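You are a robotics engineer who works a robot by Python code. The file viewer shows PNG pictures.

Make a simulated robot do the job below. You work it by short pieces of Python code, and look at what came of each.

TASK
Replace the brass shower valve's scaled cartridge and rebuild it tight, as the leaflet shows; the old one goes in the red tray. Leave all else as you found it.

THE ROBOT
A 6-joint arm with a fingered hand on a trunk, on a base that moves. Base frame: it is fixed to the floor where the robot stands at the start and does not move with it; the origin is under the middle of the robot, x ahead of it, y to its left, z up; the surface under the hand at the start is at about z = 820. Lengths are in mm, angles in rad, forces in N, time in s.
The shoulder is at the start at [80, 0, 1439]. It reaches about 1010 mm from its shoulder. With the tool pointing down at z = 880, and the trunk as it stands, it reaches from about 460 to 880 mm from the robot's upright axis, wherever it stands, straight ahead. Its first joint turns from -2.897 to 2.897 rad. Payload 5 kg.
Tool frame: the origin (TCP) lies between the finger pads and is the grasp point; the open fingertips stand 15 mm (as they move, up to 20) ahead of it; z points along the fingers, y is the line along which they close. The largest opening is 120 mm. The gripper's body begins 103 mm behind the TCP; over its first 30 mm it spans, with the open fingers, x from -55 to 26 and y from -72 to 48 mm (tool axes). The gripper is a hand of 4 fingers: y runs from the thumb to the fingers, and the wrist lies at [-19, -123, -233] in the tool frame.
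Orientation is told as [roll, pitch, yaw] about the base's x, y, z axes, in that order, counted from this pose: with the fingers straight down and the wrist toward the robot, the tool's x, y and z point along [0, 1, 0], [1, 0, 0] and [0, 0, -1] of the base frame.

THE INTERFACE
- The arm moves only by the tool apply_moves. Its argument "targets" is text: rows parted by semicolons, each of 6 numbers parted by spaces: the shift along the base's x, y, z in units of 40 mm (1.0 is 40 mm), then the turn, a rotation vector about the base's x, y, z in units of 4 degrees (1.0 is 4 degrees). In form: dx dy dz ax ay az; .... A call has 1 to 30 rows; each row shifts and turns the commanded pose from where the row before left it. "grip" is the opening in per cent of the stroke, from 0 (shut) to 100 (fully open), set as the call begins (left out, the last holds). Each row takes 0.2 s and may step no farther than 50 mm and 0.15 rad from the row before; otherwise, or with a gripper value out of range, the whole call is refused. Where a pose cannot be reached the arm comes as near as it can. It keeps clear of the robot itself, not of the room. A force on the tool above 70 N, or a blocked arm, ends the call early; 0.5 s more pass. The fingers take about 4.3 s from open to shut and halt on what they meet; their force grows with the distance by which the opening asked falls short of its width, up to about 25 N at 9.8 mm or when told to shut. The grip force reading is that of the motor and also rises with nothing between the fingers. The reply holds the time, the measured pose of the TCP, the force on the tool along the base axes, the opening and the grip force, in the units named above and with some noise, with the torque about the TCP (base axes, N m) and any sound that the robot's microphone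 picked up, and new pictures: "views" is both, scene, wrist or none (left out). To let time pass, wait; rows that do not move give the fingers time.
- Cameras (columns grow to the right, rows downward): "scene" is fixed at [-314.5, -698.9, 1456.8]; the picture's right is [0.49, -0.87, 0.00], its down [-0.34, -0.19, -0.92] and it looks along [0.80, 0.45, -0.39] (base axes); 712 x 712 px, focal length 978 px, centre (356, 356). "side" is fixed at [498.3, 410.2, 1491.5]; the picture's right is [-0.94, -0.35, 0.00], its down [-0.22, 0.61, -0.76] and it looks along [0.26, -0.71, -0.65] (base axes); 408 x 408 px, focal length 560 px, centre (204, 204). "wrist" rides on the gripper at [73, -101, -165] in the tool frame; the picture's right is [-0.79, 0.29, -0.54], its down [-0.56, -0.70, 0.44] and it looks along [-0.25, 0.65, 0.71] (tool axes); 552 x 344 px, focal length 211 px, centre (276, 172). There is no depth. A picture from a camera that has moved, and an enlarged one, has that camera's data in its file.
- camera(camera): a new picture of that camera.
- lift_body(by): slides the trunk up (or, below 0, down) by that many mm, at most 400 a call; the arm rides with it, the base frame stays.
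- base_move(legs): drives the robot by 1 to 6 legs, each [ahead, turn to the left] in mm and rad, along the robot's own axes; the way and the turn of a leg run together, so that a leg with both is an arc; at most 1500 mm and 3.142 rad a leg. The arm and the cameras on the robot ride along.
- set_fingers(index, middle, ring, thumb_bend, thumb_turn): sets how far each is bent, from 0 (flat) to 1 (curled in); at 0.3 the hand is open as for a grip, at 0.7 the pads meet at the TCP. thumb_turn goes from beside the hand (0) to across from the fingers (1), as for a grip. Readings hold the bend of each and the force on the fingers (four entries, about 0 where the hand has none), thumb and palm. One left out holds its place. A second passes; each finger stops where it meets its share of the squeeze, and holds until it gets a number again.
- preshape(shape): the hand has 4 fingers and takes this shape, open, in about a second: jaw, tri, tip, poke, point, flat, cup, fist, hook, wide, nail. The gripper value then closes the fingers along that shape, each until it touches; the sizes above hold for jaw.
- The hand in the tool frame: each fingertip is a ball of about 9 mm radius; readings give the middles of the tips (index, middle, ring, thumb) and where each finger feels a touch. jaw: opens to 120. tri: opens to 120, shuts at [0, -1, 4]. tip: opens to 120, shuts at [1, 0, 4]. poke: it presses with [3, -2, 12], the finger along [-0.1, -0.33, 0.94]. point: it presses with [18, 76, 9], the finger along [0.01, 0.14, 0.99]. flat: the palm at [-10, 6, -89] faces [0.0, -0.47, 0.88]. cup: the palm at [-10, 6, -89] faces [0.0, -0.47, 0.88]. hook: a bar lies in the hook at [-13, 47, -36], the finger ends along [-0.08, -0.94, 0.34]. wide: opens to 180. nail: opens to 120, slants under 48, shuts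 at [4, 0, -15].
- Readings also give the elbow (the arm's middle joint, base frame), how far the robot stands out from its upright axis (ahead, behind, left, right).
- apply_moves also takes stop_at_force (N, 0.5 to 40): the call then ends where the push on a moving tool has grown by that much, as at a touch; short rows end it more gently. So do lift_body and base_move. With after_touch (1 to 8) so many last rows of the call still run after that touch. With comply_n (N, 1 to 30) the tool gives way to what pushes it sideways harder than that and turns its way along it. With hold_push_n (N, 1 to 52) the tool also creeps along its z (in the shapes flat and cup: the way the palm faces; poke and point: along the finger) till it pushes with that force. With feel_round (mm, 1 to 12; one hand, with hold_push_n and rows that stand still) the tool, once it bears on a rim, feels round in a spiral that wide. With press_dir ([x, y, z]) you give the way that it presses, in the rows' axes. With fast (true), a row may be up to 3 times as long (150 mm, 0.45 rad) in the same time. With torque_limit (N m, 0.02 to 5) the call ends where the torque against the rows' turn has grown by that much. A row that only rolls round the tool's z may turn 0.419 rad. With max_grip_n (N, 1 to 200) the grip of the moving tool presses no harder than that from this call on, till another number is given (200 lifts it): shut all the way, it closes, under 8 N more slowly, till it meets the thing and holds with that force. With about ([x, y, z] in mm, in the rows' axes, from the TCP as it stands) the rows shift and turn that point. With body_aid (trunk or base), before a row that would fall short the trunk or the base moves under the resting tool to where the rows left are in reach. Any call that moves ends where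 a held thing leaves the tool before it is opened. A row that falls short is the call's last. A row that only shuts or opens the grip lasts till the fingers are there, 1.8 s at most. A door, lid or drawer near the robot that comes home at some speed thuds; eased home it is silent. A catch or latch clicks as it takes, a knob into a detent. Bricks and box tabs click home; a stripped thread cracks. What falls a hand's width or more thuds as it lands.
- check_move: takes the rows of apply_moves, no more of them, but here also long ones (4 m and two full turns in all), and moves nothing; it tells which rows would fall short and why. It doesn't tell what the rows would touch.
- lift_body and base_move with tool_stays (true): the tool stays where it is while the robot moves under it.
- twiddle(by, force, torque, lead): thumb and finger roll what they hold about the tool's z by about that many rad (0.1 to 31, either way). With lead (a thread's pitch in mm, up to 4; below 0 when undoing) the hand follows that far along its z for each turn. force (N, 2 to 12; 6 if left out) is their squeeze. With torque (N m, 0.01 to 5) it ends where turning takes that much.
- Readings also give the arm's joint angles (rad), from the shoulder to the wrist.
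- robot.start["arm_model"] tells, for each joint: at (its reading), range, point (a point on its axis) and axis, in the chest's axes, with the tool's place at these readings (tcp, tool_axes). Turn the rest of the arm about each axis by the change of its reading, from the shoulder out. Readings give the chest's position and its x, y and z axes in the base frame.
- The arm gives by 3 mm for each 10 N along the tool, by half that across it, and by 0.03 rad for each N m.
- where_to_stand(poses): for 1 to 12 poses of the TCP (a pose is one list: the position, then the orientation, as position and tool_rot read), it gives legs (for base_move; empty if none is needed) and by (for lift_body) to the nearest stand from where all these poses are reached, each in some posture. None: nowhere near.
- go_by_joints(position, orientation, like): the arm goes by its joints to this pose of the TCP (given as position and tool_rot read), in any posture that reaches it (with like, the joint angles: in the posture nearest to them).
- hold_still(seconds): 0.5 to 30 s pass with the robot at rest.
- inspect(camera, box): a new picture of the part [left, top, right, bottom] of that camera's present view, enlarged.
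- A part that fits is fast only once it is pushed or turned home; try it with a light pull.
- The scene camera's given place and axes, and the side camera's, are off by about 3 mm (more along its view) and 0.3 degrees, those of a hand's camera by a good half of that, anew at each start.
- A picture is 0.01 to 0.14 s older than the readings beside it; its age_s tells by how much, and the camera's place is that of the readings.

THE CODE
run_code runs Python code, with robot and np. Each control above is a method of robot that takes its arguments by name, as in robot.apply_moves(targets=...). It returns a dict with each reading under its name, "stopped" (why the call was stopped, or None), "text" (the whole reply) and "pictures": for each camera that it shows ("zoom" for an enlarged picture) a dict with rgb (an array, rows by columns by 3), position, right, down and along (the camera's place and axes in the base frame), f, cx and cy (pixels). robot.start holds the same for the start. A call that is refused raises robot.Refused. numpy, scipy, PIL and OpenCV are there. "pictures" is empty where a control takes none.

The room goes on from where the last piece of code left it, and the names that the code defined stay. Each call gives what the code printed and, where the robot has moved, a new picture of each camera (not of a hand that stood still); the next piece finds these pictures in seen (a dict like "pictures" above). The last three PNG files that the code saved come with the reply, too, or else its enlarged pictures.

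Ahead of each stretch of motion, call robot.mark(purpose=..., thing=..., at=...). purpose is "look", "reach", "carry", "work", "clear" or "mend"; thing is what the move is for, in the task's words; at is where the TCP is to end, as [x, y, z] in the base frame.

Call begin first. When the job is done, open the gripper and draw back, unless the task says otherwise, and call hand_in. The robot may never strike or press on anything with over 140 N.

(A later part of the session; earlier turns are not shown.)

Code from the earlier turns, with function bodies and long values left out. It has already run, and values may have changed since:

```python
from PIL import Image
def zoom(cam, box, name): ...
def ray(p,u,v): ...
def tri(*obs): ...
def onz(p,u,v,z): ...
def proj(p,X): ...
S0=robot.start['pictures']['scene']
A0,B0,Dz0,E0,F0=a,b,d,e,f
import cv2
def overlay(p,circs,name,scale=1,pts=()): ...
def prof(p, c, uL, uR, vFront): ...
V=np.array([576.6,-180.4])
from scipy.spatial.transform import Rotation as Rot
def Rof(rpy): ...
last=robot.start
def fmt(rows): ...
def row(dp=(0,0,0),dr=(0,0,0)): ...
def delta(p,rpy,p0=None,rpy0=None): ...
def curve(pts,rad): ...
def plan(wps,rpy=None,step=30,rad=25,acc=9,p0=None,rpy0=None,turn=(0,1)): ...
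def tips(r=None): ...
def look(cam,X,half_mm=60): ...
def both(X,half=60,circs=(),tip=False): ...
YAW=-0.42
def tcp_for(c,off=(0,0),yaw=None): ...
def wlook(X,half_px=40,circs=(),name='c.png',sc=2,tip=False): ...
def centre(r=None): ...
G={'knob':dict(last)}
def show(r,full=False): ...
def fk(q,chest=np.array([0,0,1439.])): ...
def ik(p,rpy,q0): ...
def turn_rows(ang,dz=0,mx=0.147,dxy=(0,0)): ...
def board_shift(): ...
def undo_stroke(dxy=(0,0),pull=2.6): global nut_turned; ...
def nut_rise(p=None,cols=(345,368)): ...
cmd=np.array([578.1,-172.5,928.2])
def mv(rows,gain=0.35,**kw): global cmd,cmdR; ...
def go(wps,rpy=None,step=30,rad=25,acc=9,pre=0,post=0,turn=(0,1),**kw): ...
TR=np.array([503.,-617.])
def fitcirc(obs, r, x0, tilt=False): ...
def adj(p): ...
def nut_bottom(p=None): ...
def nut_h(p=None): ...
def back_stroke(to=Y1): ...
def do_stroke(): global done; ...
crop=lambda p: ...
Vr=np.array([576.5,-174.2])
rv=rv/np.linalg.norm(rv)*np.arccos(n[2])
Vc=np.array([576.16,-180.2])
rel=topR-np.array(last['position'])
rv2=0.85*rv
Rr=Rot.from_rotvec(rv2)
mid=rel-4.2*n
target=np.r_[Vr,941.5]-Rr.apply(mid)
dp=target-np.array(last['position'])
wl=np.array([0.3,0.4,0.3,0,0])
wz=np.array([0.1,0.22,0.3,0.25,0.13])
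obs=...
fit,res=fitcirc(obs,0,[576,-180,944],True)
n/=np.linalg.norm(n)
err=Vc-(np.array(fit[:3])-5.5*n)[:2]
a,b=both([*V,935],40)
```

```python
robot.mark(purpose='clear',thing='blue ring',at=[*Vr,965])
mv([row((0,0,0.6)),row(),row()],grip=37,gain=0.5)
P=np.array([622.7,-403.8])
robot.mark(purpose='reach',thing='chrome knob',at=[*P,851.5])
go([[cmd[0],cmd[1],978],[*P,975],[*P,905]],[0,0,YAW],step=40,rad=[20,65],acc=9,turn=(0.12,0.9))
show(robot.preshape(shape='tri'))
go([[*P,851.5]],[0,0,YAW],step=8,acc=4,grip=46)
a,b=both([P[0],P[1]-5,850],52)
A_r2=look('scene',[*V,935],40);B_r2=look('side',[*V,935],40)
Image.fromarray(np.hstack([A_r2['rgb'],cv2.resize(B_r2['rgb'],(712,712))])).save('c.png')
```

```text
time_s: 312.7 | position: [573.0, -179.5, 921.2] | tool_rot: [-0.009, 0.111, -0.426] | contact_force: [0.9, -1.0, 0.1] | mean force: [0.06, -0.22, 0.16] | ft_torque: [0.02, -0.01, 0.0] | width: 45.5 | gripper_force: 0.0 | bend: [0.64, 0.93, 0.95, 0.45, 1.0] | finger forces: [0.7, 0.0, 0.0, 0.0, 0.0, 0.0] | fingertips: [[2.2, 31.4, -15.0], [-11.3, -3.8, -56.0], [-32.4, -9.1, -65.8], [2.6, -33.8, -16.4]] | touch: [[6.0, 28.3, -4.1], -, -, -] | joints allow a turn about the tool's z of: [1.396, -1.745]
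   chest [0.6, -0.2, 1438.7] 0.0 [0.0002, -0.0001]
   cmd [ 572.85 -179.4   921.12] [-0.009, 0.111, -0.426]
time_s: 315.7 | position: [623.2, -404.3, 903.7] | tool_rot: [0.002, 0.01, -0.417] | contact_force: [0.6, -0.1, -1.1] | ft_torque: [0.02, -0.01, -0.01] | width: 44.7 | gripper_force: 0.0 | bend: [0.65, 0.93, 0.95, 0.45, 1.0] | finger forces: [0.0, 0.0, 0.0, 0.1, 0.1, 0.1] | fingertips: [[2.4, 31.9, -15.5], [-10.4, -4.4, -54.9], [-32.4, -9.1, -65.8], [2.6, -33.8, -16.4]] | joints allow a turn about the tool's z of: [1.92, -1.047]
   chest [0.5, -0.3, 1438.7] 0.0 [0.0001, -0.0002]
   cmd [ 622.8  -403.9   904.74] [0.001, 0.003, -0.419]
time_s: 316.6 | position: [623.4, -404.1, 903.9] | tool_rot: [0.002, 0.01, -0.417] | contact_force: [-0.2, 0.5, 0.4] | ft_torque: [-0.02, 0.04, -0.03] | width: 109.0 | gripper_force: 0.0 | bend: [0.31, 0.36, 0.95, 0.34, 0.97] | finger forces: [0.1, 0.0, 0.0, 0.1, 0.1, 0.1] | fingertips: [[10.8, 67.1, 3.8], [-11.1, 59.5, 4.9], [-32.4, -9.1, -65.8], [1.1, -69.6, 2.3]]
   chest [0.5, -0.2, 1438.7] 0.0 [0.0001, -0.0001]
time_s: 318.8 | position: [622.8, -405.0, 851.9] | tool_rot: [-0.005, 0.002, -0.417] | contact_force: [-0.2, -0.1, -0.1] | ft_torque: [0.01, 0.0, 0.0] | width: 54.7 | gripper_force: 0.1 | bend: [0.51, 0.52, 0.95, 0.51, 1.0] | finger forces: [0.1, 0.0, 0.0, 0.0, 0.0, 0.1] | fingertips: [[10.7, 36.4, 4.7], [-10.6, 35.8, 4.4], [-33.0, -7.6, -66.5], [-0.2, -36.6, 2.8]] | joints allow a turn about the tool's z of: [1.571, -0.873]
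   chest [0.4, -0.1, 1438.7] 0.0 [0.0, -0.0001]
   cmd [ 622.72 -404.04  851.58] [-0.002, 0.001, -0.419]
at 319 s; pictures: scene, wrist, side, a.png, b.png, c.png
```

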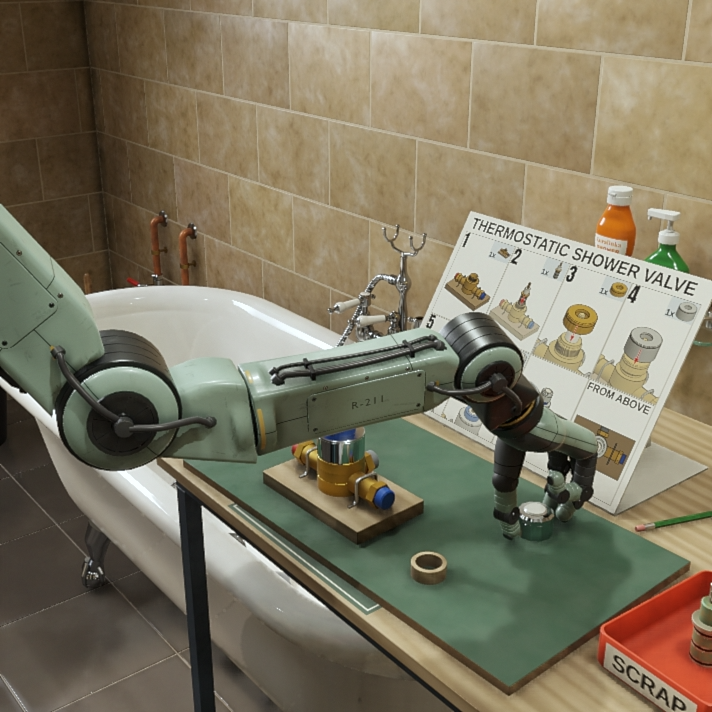

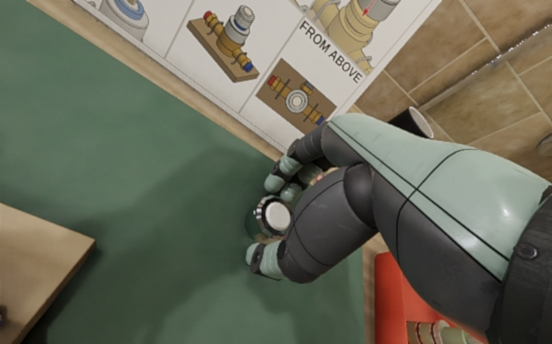

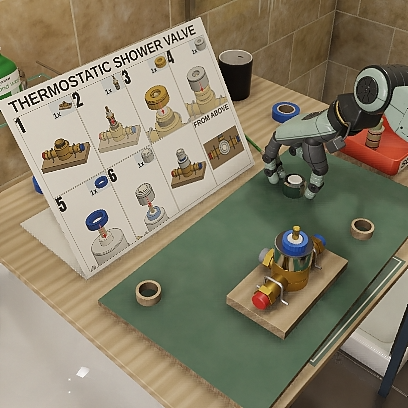

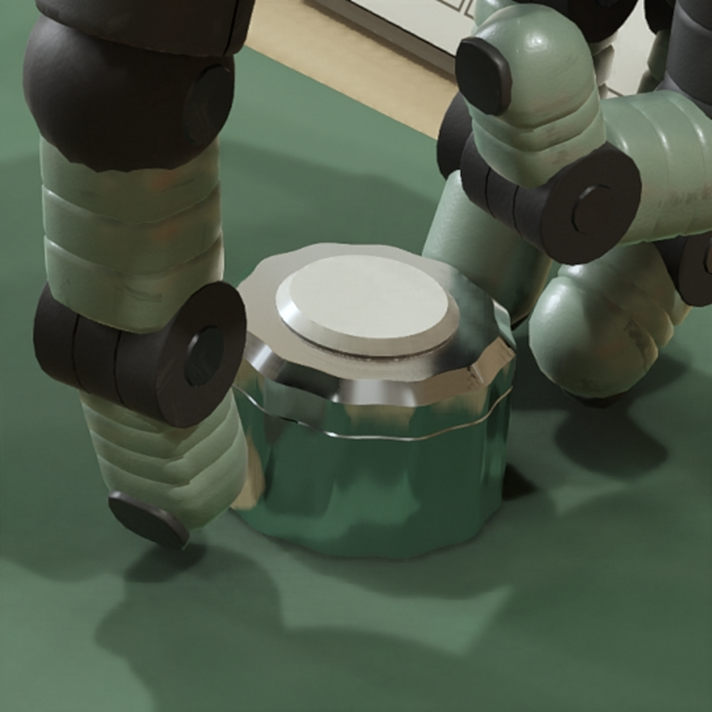

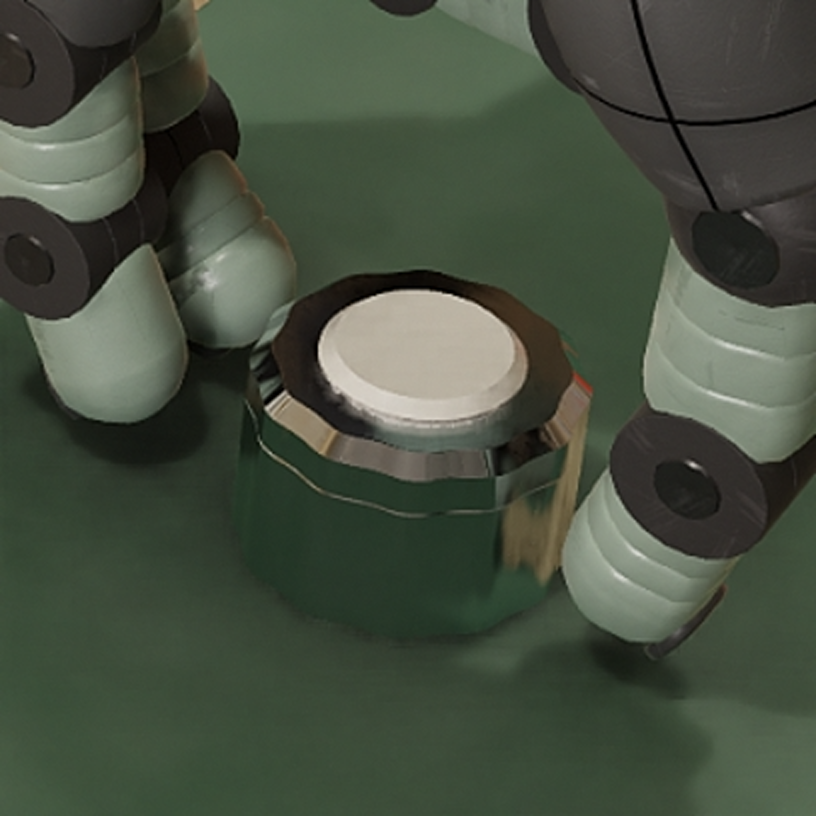

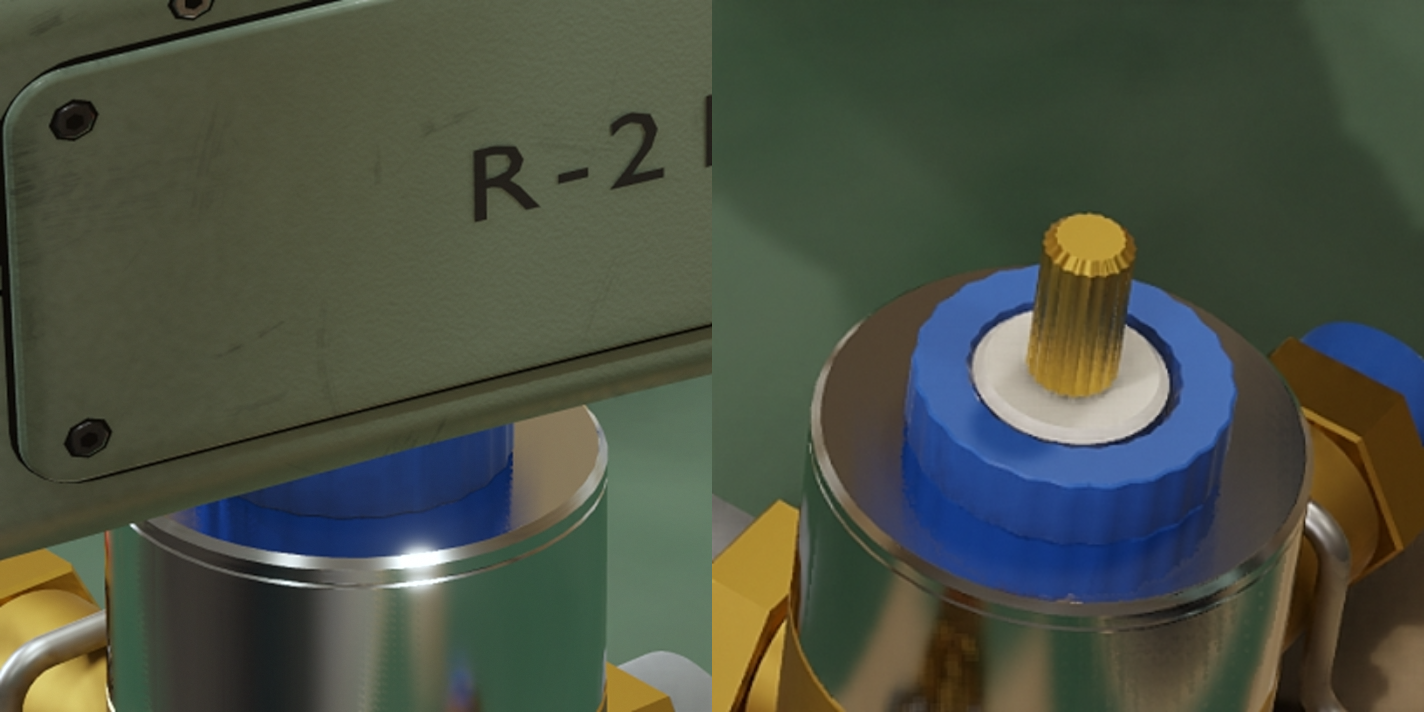

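```python
mv([row()],grip=0,max_grip_n=20)
print(centre());G['knob2']=dict(last)
if last['gripper_force']>6 and sum(t is not None for t in last['touch'])==3:
    T=tcp_for(Vr,(0.2,-0.2))
    robot.mark(purpose='carry',thing='chrome knob, onto the stem',at=[*T,955])
    go([[cmd[0],cmd[1],998],[*T,1000],[*T,979]],[0,0,YAW],step=38,rad=[80,17],acc=7,post=1)
a,b=both([*V,962],45)
```

```text
time_s: 320.5 | position: [623.1, -405.2, 851.8] | tool_rot: [-0.005, 0.002, -0.417] | contact_force: [0.3, 0.5, -0.5] | mean force: [-0.04, -0.06, 0.15] | ft_torque: [0.01, 0.0, 0.0] | width: 31.7 | gripper_force: 19.9 | bend: [0.6, 0.6, 0.99, 0.57, 1.0] | finger forces: [9.3, 7.4, 0.0, 0.0, 18.0, 0.0] | fingertips: [[12.0, 22.6, 4.9], [-11.8, 24.8, 3.4], [-33.3, -7.4, -72.4], [-0.4, -28.7, 3.4]] | touch: [[9.3, 17.3, 5.6], [-9.1, 17.9, 4.2], -, [-0.7, -22.5, 3.0]] | joints allow a turn about the tool's z of: [1.571, -0.873]
   chest [0.6, -0.2, 1438.7] 0.0 [0.0001, -0.0001]
   cmd [ 622.85 -404.45  851.66] [-0.003, 0.001, -0.418]
(array([-0.52, -1.39,  4.27]), np.float64(21.111631184931174), array([ 621.6 , -405.13,  847.54]))
time_s: 323.9 | position: [578.2, -173.6, 979.7] | tool_rot: [0.002, 0.001, -0.422] | contact_force: [-0.2, 0.6, -1.5] | ft_torque: [-0.01, 0.02, -0.02] | width: 31.7 | gripper_force: 19.8 | bend: [0.6, 0.6, 1.0, 0.57, 1.0] | finger forces: [9.8, 7.8, 0.1, 0.0, 18.4, 0.0] | fingertips: [[11.4, 23.8, 4.8], [-11.8, 24.8, 3.4], [-33.0, -4.9, -78.0], [-0.4, -28.7, 3.4]] | touch: [[8.0, 17.1, 5.3], [-9.2, 17.7, 4.4], -, [-1.5, -22.4, 2.9]] | joints allow a turn about the tool's z of: [1.222, -1.571]
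   chest [0.5, -0.1, 1438.7] 0.0 [0.0001, -0.0001]
   cmd [ 576.92 -174.29  979.14] [0.001, 0.0, -0.421]
at 324 s; pictures: scene, wrist, side, a.png, b.png
```

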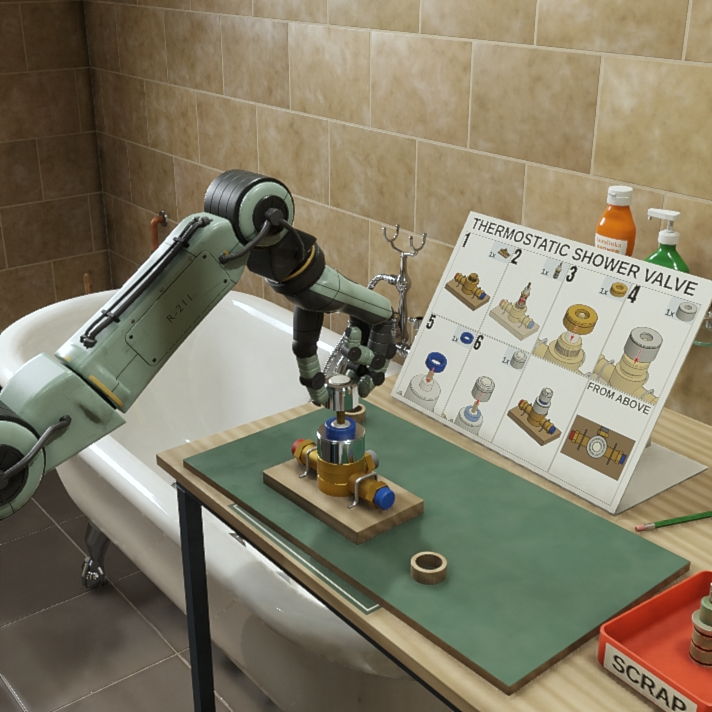

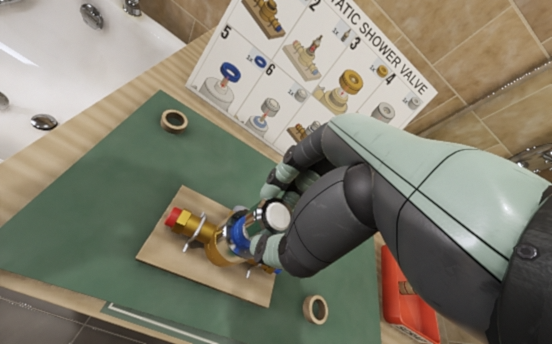

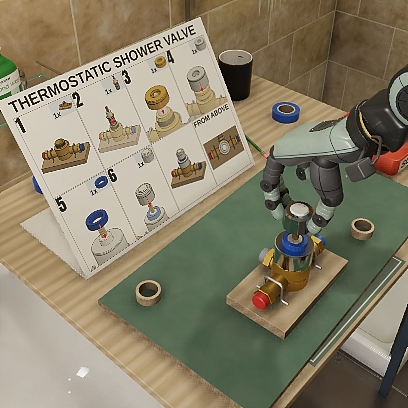

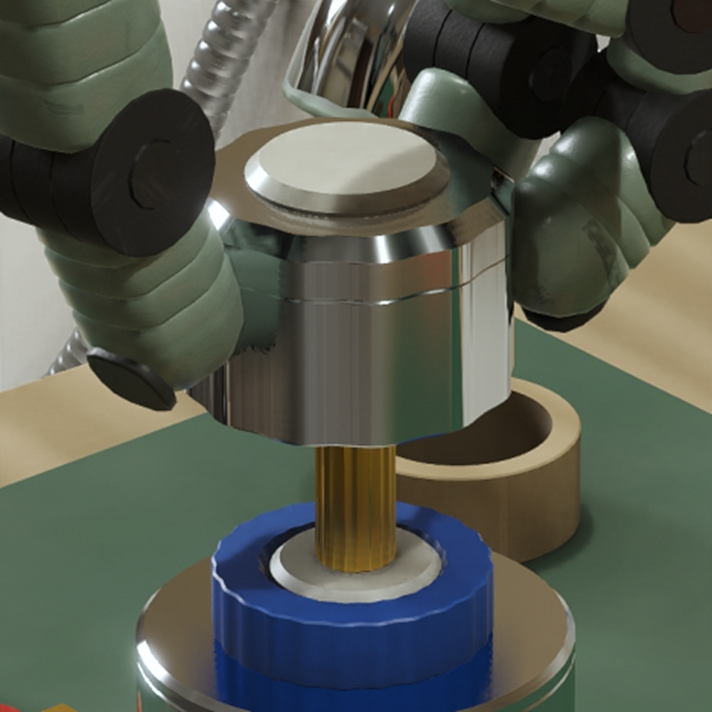

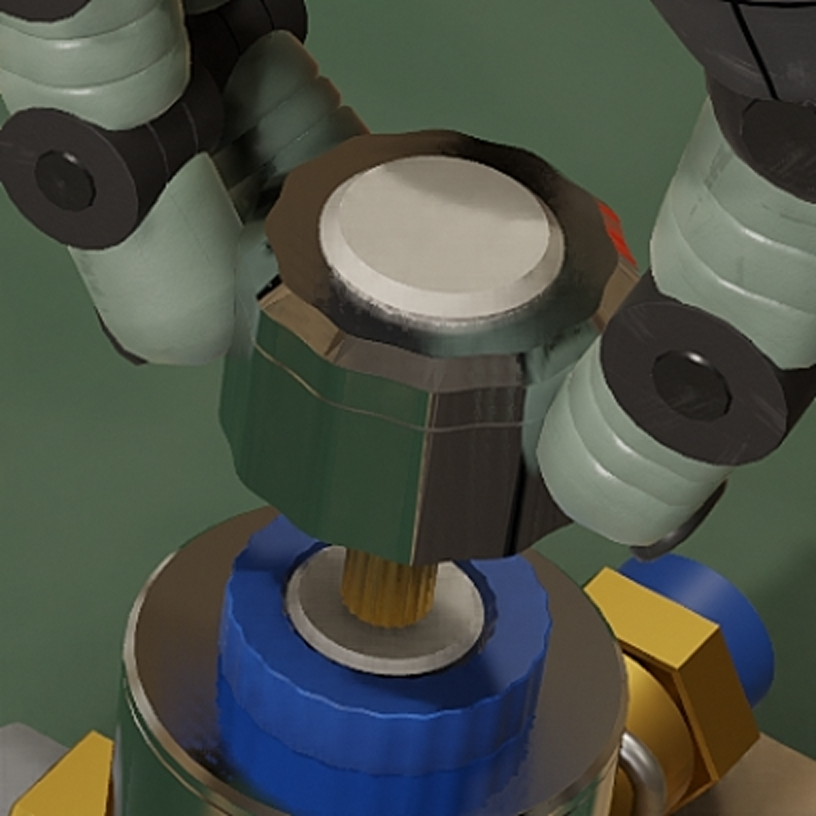

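```python
obs=[(adj(a),1,[(259,160),(275,138),(310,126),(350,123),(400,129),(428,143),(437,159),(420,179),(385,190),(345,194),(305,190),(272,177)],11.5,0),
     (adj(b),2,[(338,215),(355,180),(395,160),(440,156),(490,168),(530,193),(550,235),(530,278),(490,297),(440,299),(390,283),(352,253)],11.5,0)]
for r_ in (11.3,11.5,11.7):
    print(fitcirc([(p,sc,uv,r_,dz) for p,sc,uv,_,dz in obs],0,[576,-180,989],True))
fit,res=fitcirc(obs,0,[576,-180,989],True)
zc=fit[2]
cs=[(*Vc,zc,11.5),(*Vc,zc-29.6,21.2),(*Vc,zc-9.7,21.2),(*Vc,933.05,11.1)]
overlay(adj(a),cs,'a.png');overlay(adj(b),cs,'b.png',2)
```

```text
([575.822, -179.173, 989.694, 0.004, 0.02], 0.28)
([575.819, -179.166, 989.697, 0.017, 0.016], 0.28)
([575.816, -179.158, 989.7, 0.029, 0.011], 0.32)
at 324 s; pictures: a.png, b.png
```

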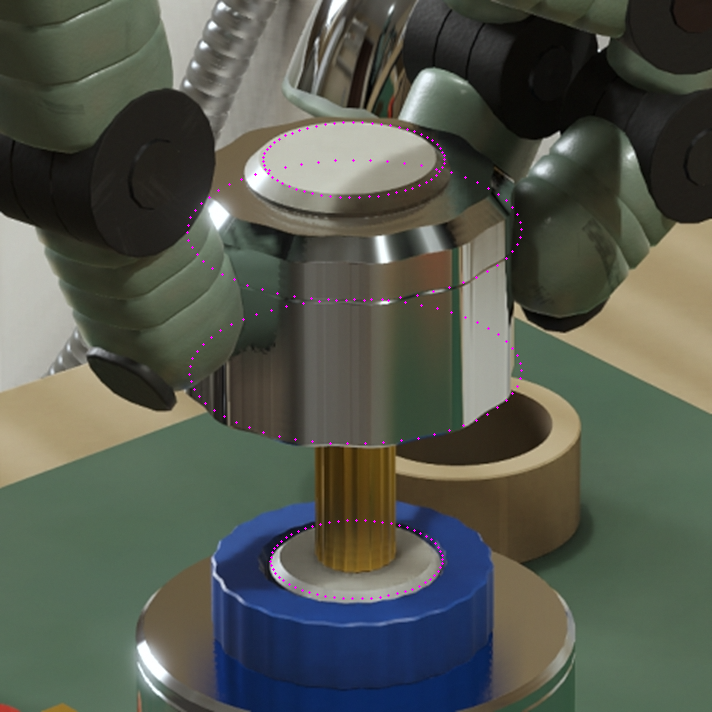

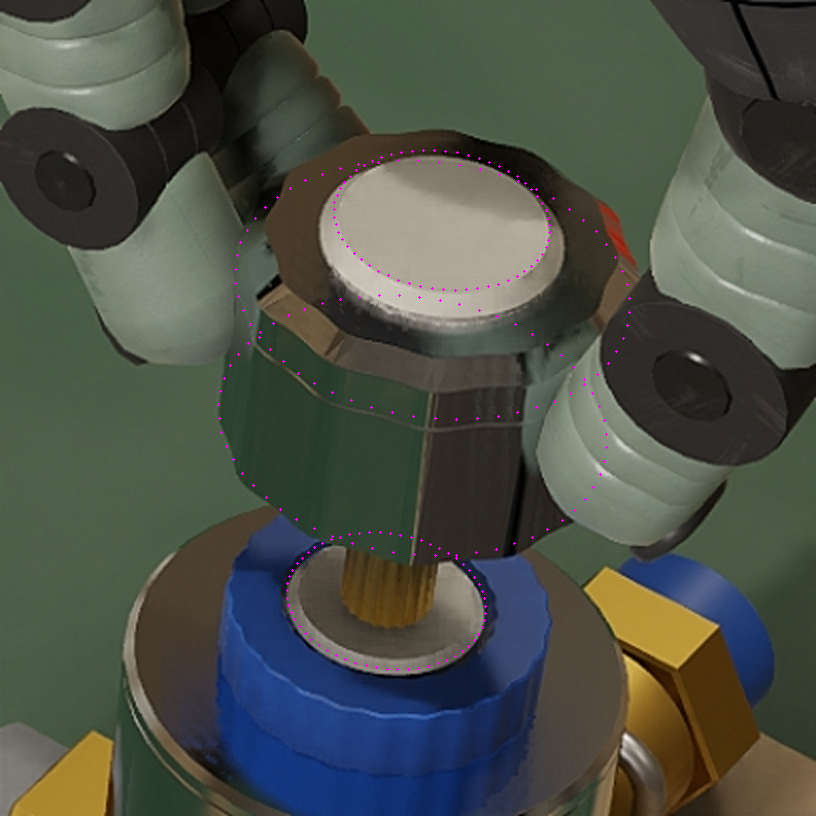

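```python
robot.mark(purpose='work',thing='chrome knob: push it onto the stem',at=[*T,953])
mv([row((0.25,-0.5,-2))]+[row((0,0,-2.2))]*4+[row((0,0,-3))]*6,stop_at_force=4.5)
a,b=both([*V,950],45)
```

```text
time_s: 326.8 | position: [577.2, -174.9, 953.7] | tool_rot: [0.0, 0.003, -0.422] | contact_force: [0.8, -0.7, -1.7] | ft_torque: [-0.01, 0.05, 0.01] | width: 32.9 | gripper_force: 19.8 | bend: [0.61, 0.6, 1.0, 0.57, 1.0] | finger forces: [10.8, 8.8, 0.0, 0.0, 18.3, 0.1] | fingertips: [[11.1, 22.5, 3.9], [-11.8, 24.8, 3.4], [-33.0, -4.9, -78.0], [-0.4, -28.7, 3.4]] | touch: [[8.9, 17.8, 4.5], [-9.8, 18.2, 4.4], -, [0.3, -22.2, 2.8]] | joints allow a turn about the tool's z of: [1.396, -1.571] | heard: snap | stopped in row 11: the force on the tool changed by as much as was asked; the commanded pose now lies on the row's line, as far along as the tool got
   chest [0.6, -0.2, 1438.6] 0.0 [0.0001, -0.0001]
   cmd [ 577.2  -174.9   954.21] [0.0, 0.003, -0.422]
at 327 s; pictures: scene, wrist, side, a.png, b.png
```

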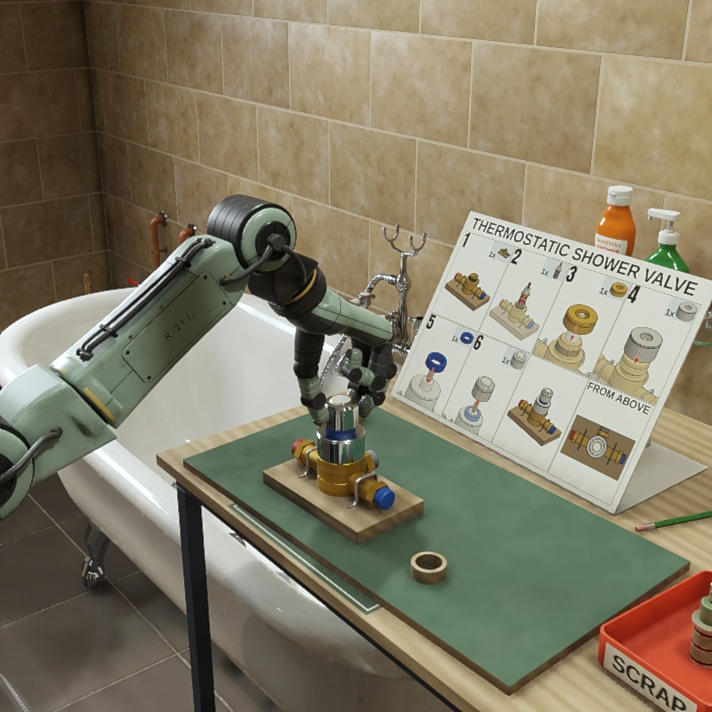

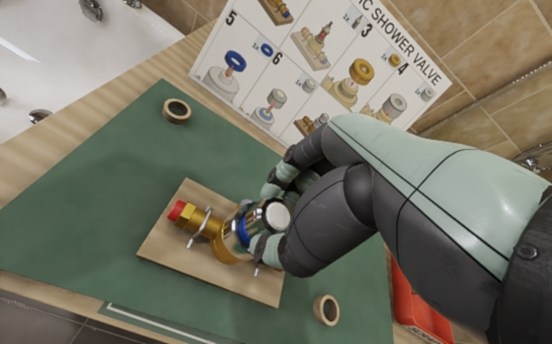

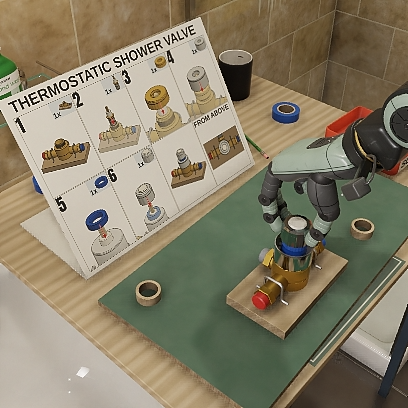

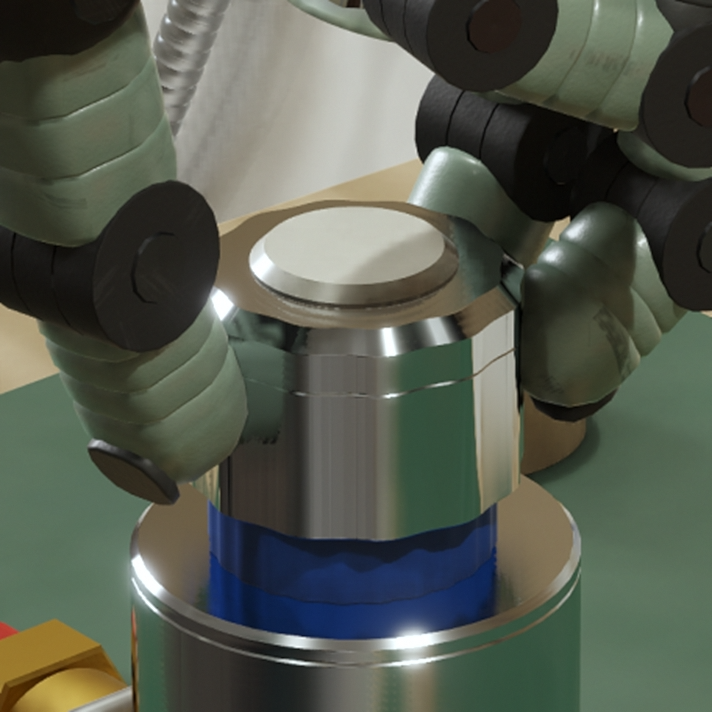

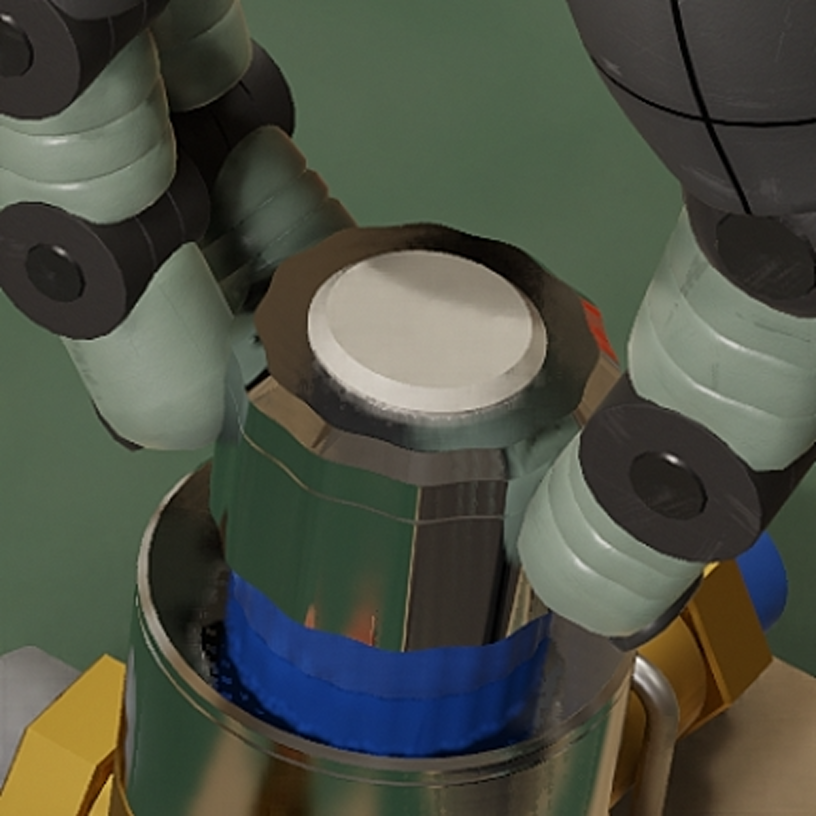

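```python
print('cap',tri((adj(a),354.5,245),(adj(b),431/2,320/2)))
robot.mark(purpose='work',thing='chrome knob: press home and light check pull',at=[*T,954])
mv([row((0,0,-2)),row((0,0,-2)),row((0,0,-1)),row(),row((0,0,2.5)),row((0,0,2.3)),row((0,0,1.0)),row(),row()])
a,b=both([*V,950],45)
```

```text
cap (array([ 575.97, -180.07,  964.33]), [0.19, 0.19])
time_s: 328.7 | position: [577.2, -174.9, 953.6] | tool_rot: [0.0, 0.003, -0.422] | contact_force: [0.5, -2.3, -1.5] | mean force: [1.04, -0.66, -1.66] | ft_torque: [-0.03, 0.08, -0.01] | width: 32.9 | gripper_force: 20.2 | bend: [0.61, 0.6, 1.0, 0.57, 1.0] | finger forces: [10.5, 8.7, 0.0, 0.0, 18.7, 0.1] | fingertips: [[11.1, 22.5, 3.9], [-11.8, 24.8, 3.4], [-33.0, -4.9, -78.0], [-0.4, -28.7, 3.4]] | touch: [[9.2, 17.0, 3.4], [-8.7, 18.1, 4.0], -, [0.2, -22.3, 3.0]] | joints allow a turn about the tool's z of: [1.396, -1.571]
   chest [0.7, -0.1, 1438.6] -0.0001 [0.0002, -0.0001]
   cmd [ 577.2  -174.78  954.52] [0.0, 0.003, -0.422]
at 329 s; pictures: scene, wrist, side, a.png, b.png
```

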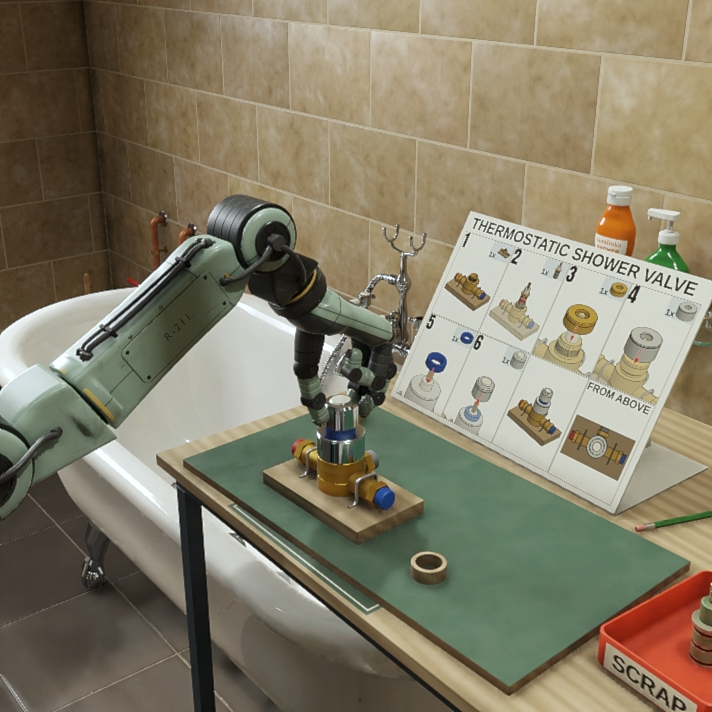

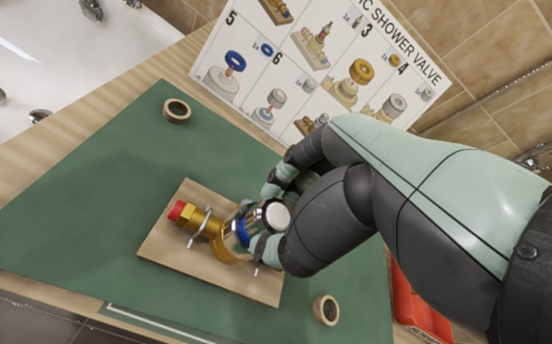

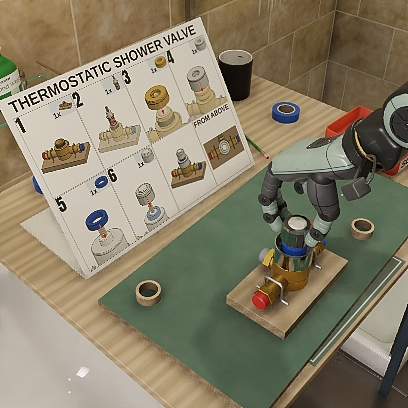

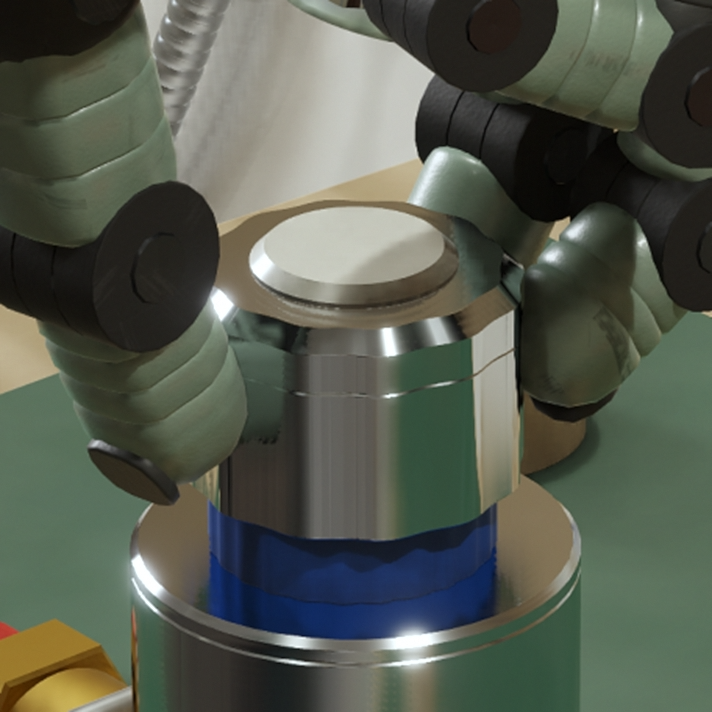

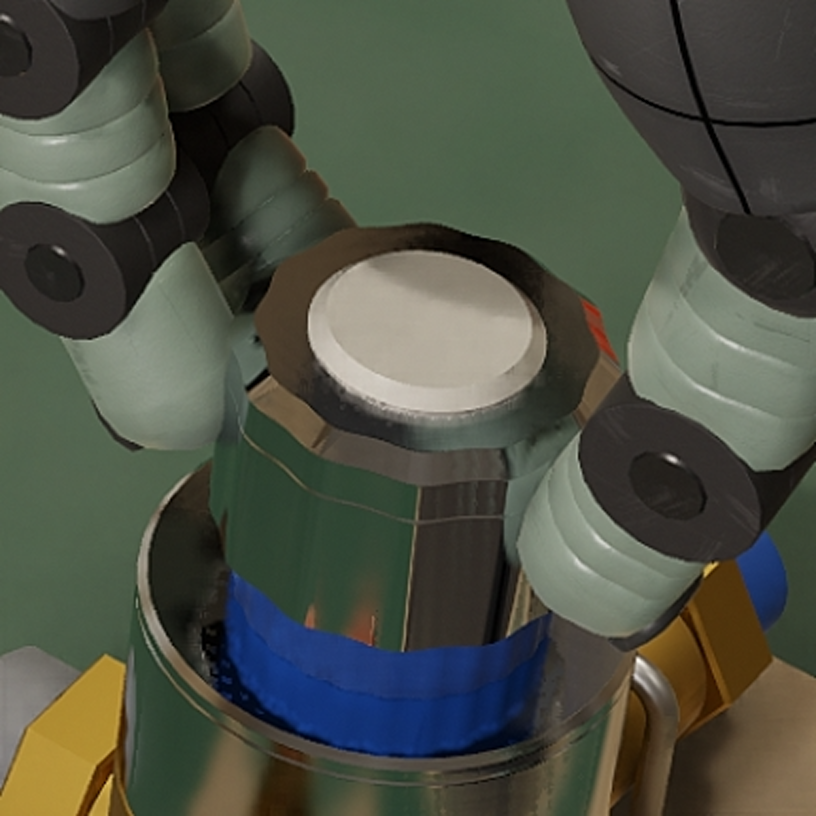

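```python
robot.mark(purpose='clear',thing='rebuilt valve',at=[590,-150,1070])
mv([row()],grip=45)
go([[cmd[0],cmd[1],1015],[590,-150,1070]],[0,0,YAW],step=22,rad=25,acc=6,grip=85)
p=robot.inspect(camera='scene',box=[275,385,415,525])['pictures']['zoom'];q=robot.inspect(camera='side',box=[235,205,345,315])['pictures']['zoom']
Image.fromarray(np.hstack([A0['rgb'],p['rgb']])).save('a.png')
t_=look('side',[TR[0],TR[1],850],110)
Image.fromarray(np.hstack([Dz0['rgb'],q['rgb'],t_['rgb']])).save('b.png')
sc_=robot.camera(camera='scene')['pictures']['scene']
Image.fromarray(np.hstack([S0['rgb'],sc_['rgb']])).save('c.png')
```

```text
time_s: 330.2 | position: [576.0, -173.8, 955.2] | tool_rot: [0.002, 0.001, -0.422] | contact_force: [-1.4, -0.8, -0.4] | mean force: [-0.03, -0.19, -0.9] | ft_torque: [-0.01, -0.03, 0.0] | width: 54.2 | gripper_force: 0.0 | bend: [0.52, 0.52, 0.96, 0.51, 1.0] | finger forces: [0.0, 0.0, 0.1, 0.0, 0.0, 0.0] | fingertips: [[12.6, 35.4, 5.5], [-12.0, 35.6, 4.3], [-33.2, -8.6, -66.4], [-0.3, -37.5, 2.8]] | joints allow a turn about the tool's z of: [1.396, -1.571]
   chest [0.4, -0.1, 1438.7] 0.0 [0.0, 0.0]
   cmd [ 576.78 -174.44  954.76] [0.001, 0.002, -0.422]
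time_s: 332.4 | position: [591.2, -151.0, 1071.4] | tool_rot: [0.003, -0.003, -0.423] | contact_force: [0.1, 0.3, -0.2] | ft_torque: [-0.02, -0.01, 0.01] | width: 101.8 | gripper_force: 0.1 | bend: [0.36, 0.36, 0.95, 0.36, 0.98] | finger forces: [0.0, 0.0, 0.1, 0.0, 0.0, 0.0] | fingertips: [[12.3, 58.6, 5.1], [-11.2, 59.7, 4.9], [-32.7, -8.1, -65.2], [-0.5, -60.3, 3.4]] | joints allow a turn about the tool's z of: [0.698, -1.222]
   chest [0.5, -0.1, 1438.7] 0.0 [0.0001, -0.0001]
   cmd [ 590.24 -150.2  1070.28] [0.001, -0.001, -0.421]
at 332 s; pictures: scene, wrist, side, a.png, b.png, c.png
```

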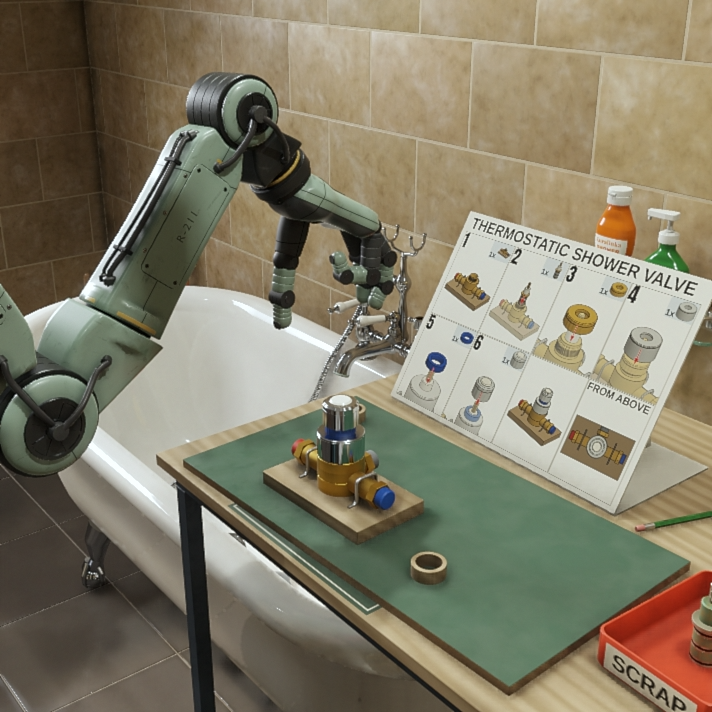

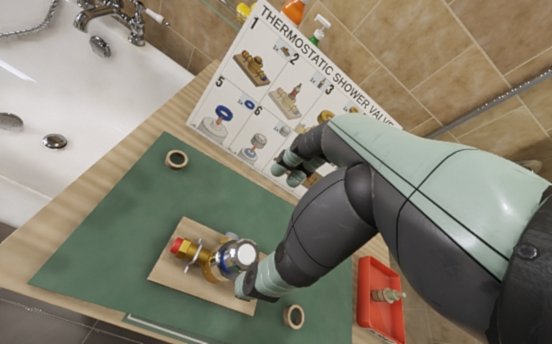

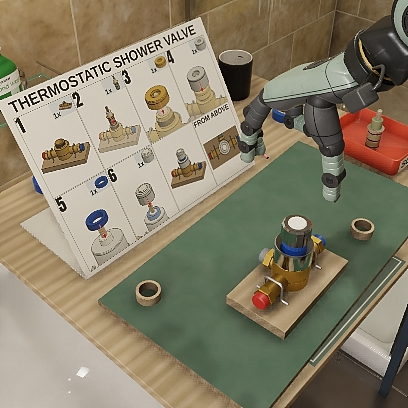

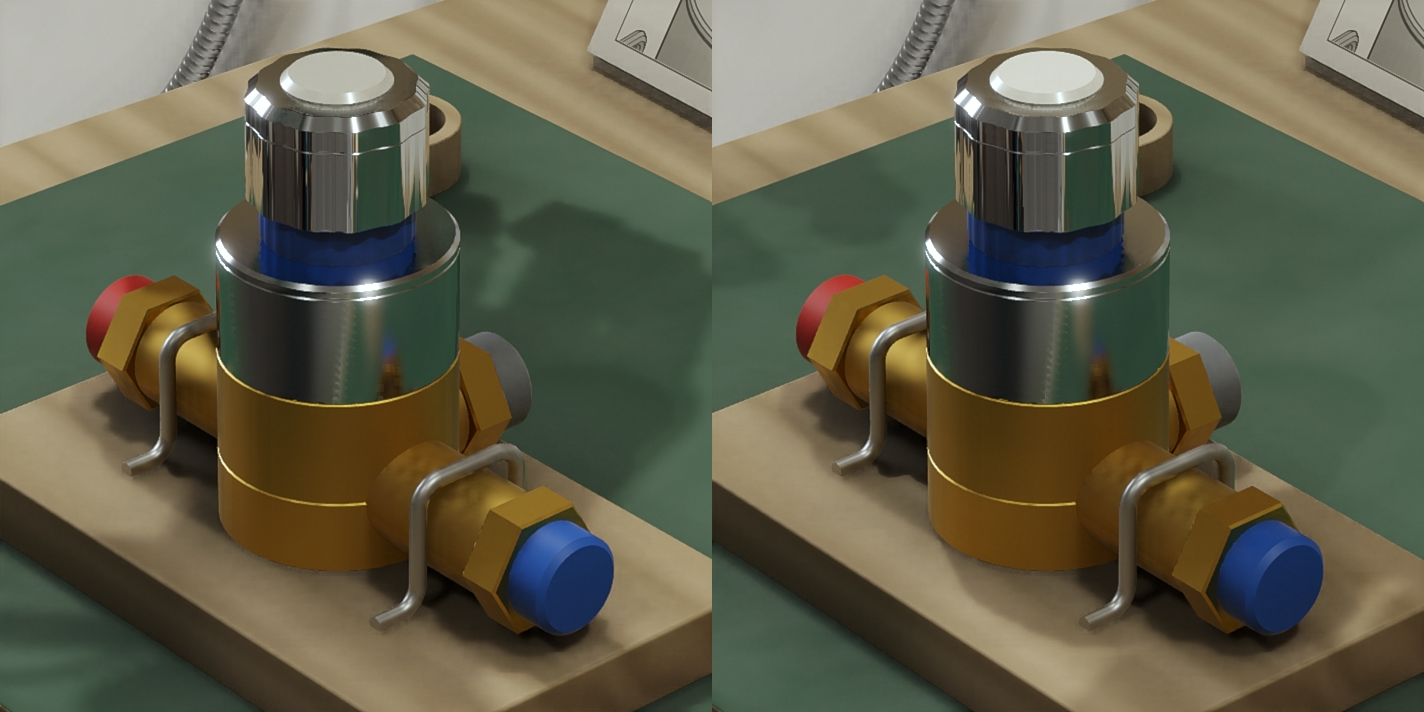

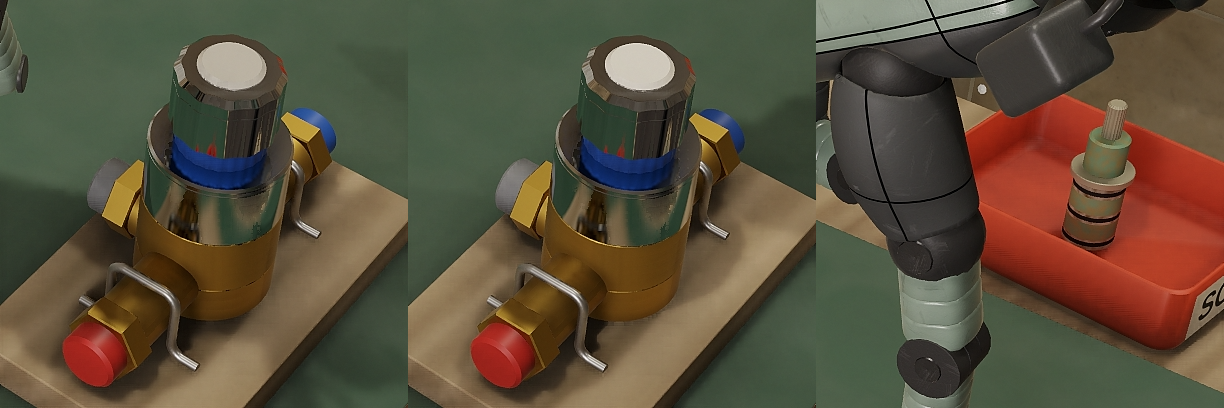

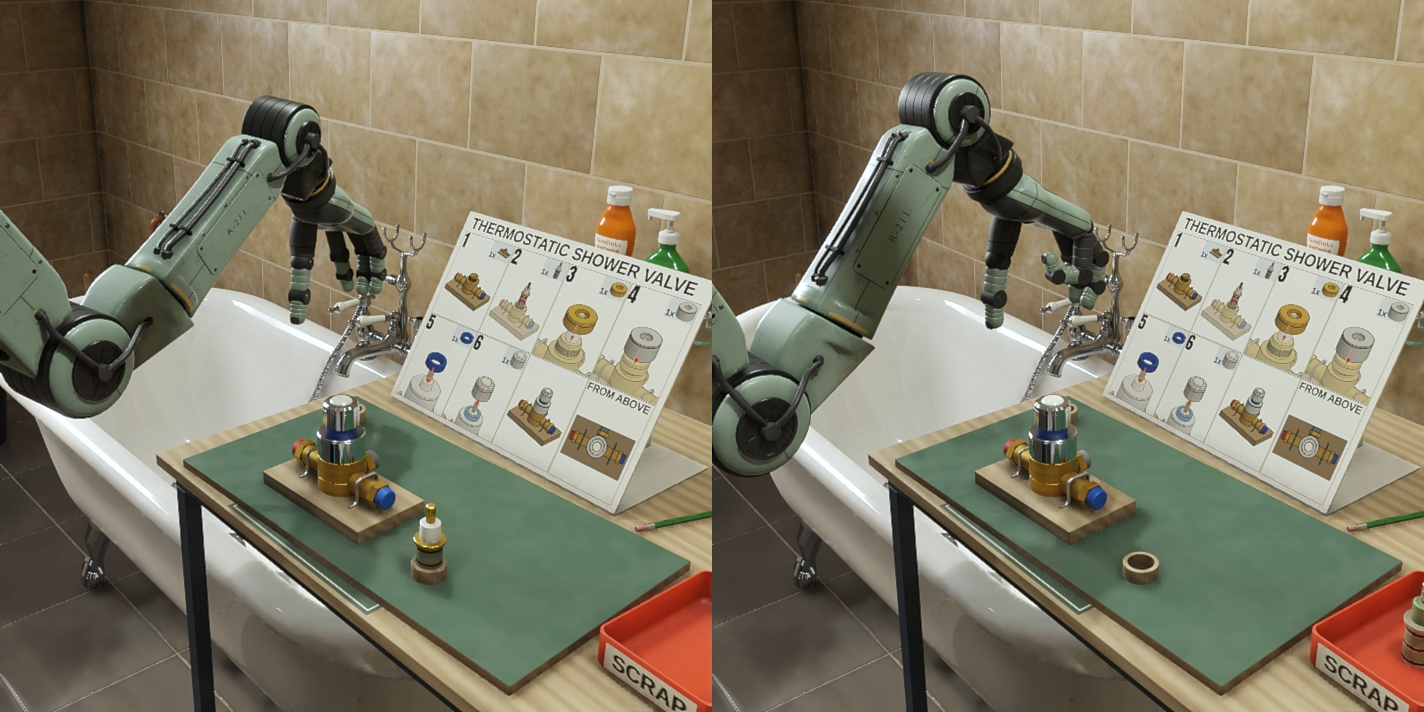

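Request:
hand_in()

```text
Handed in.
```

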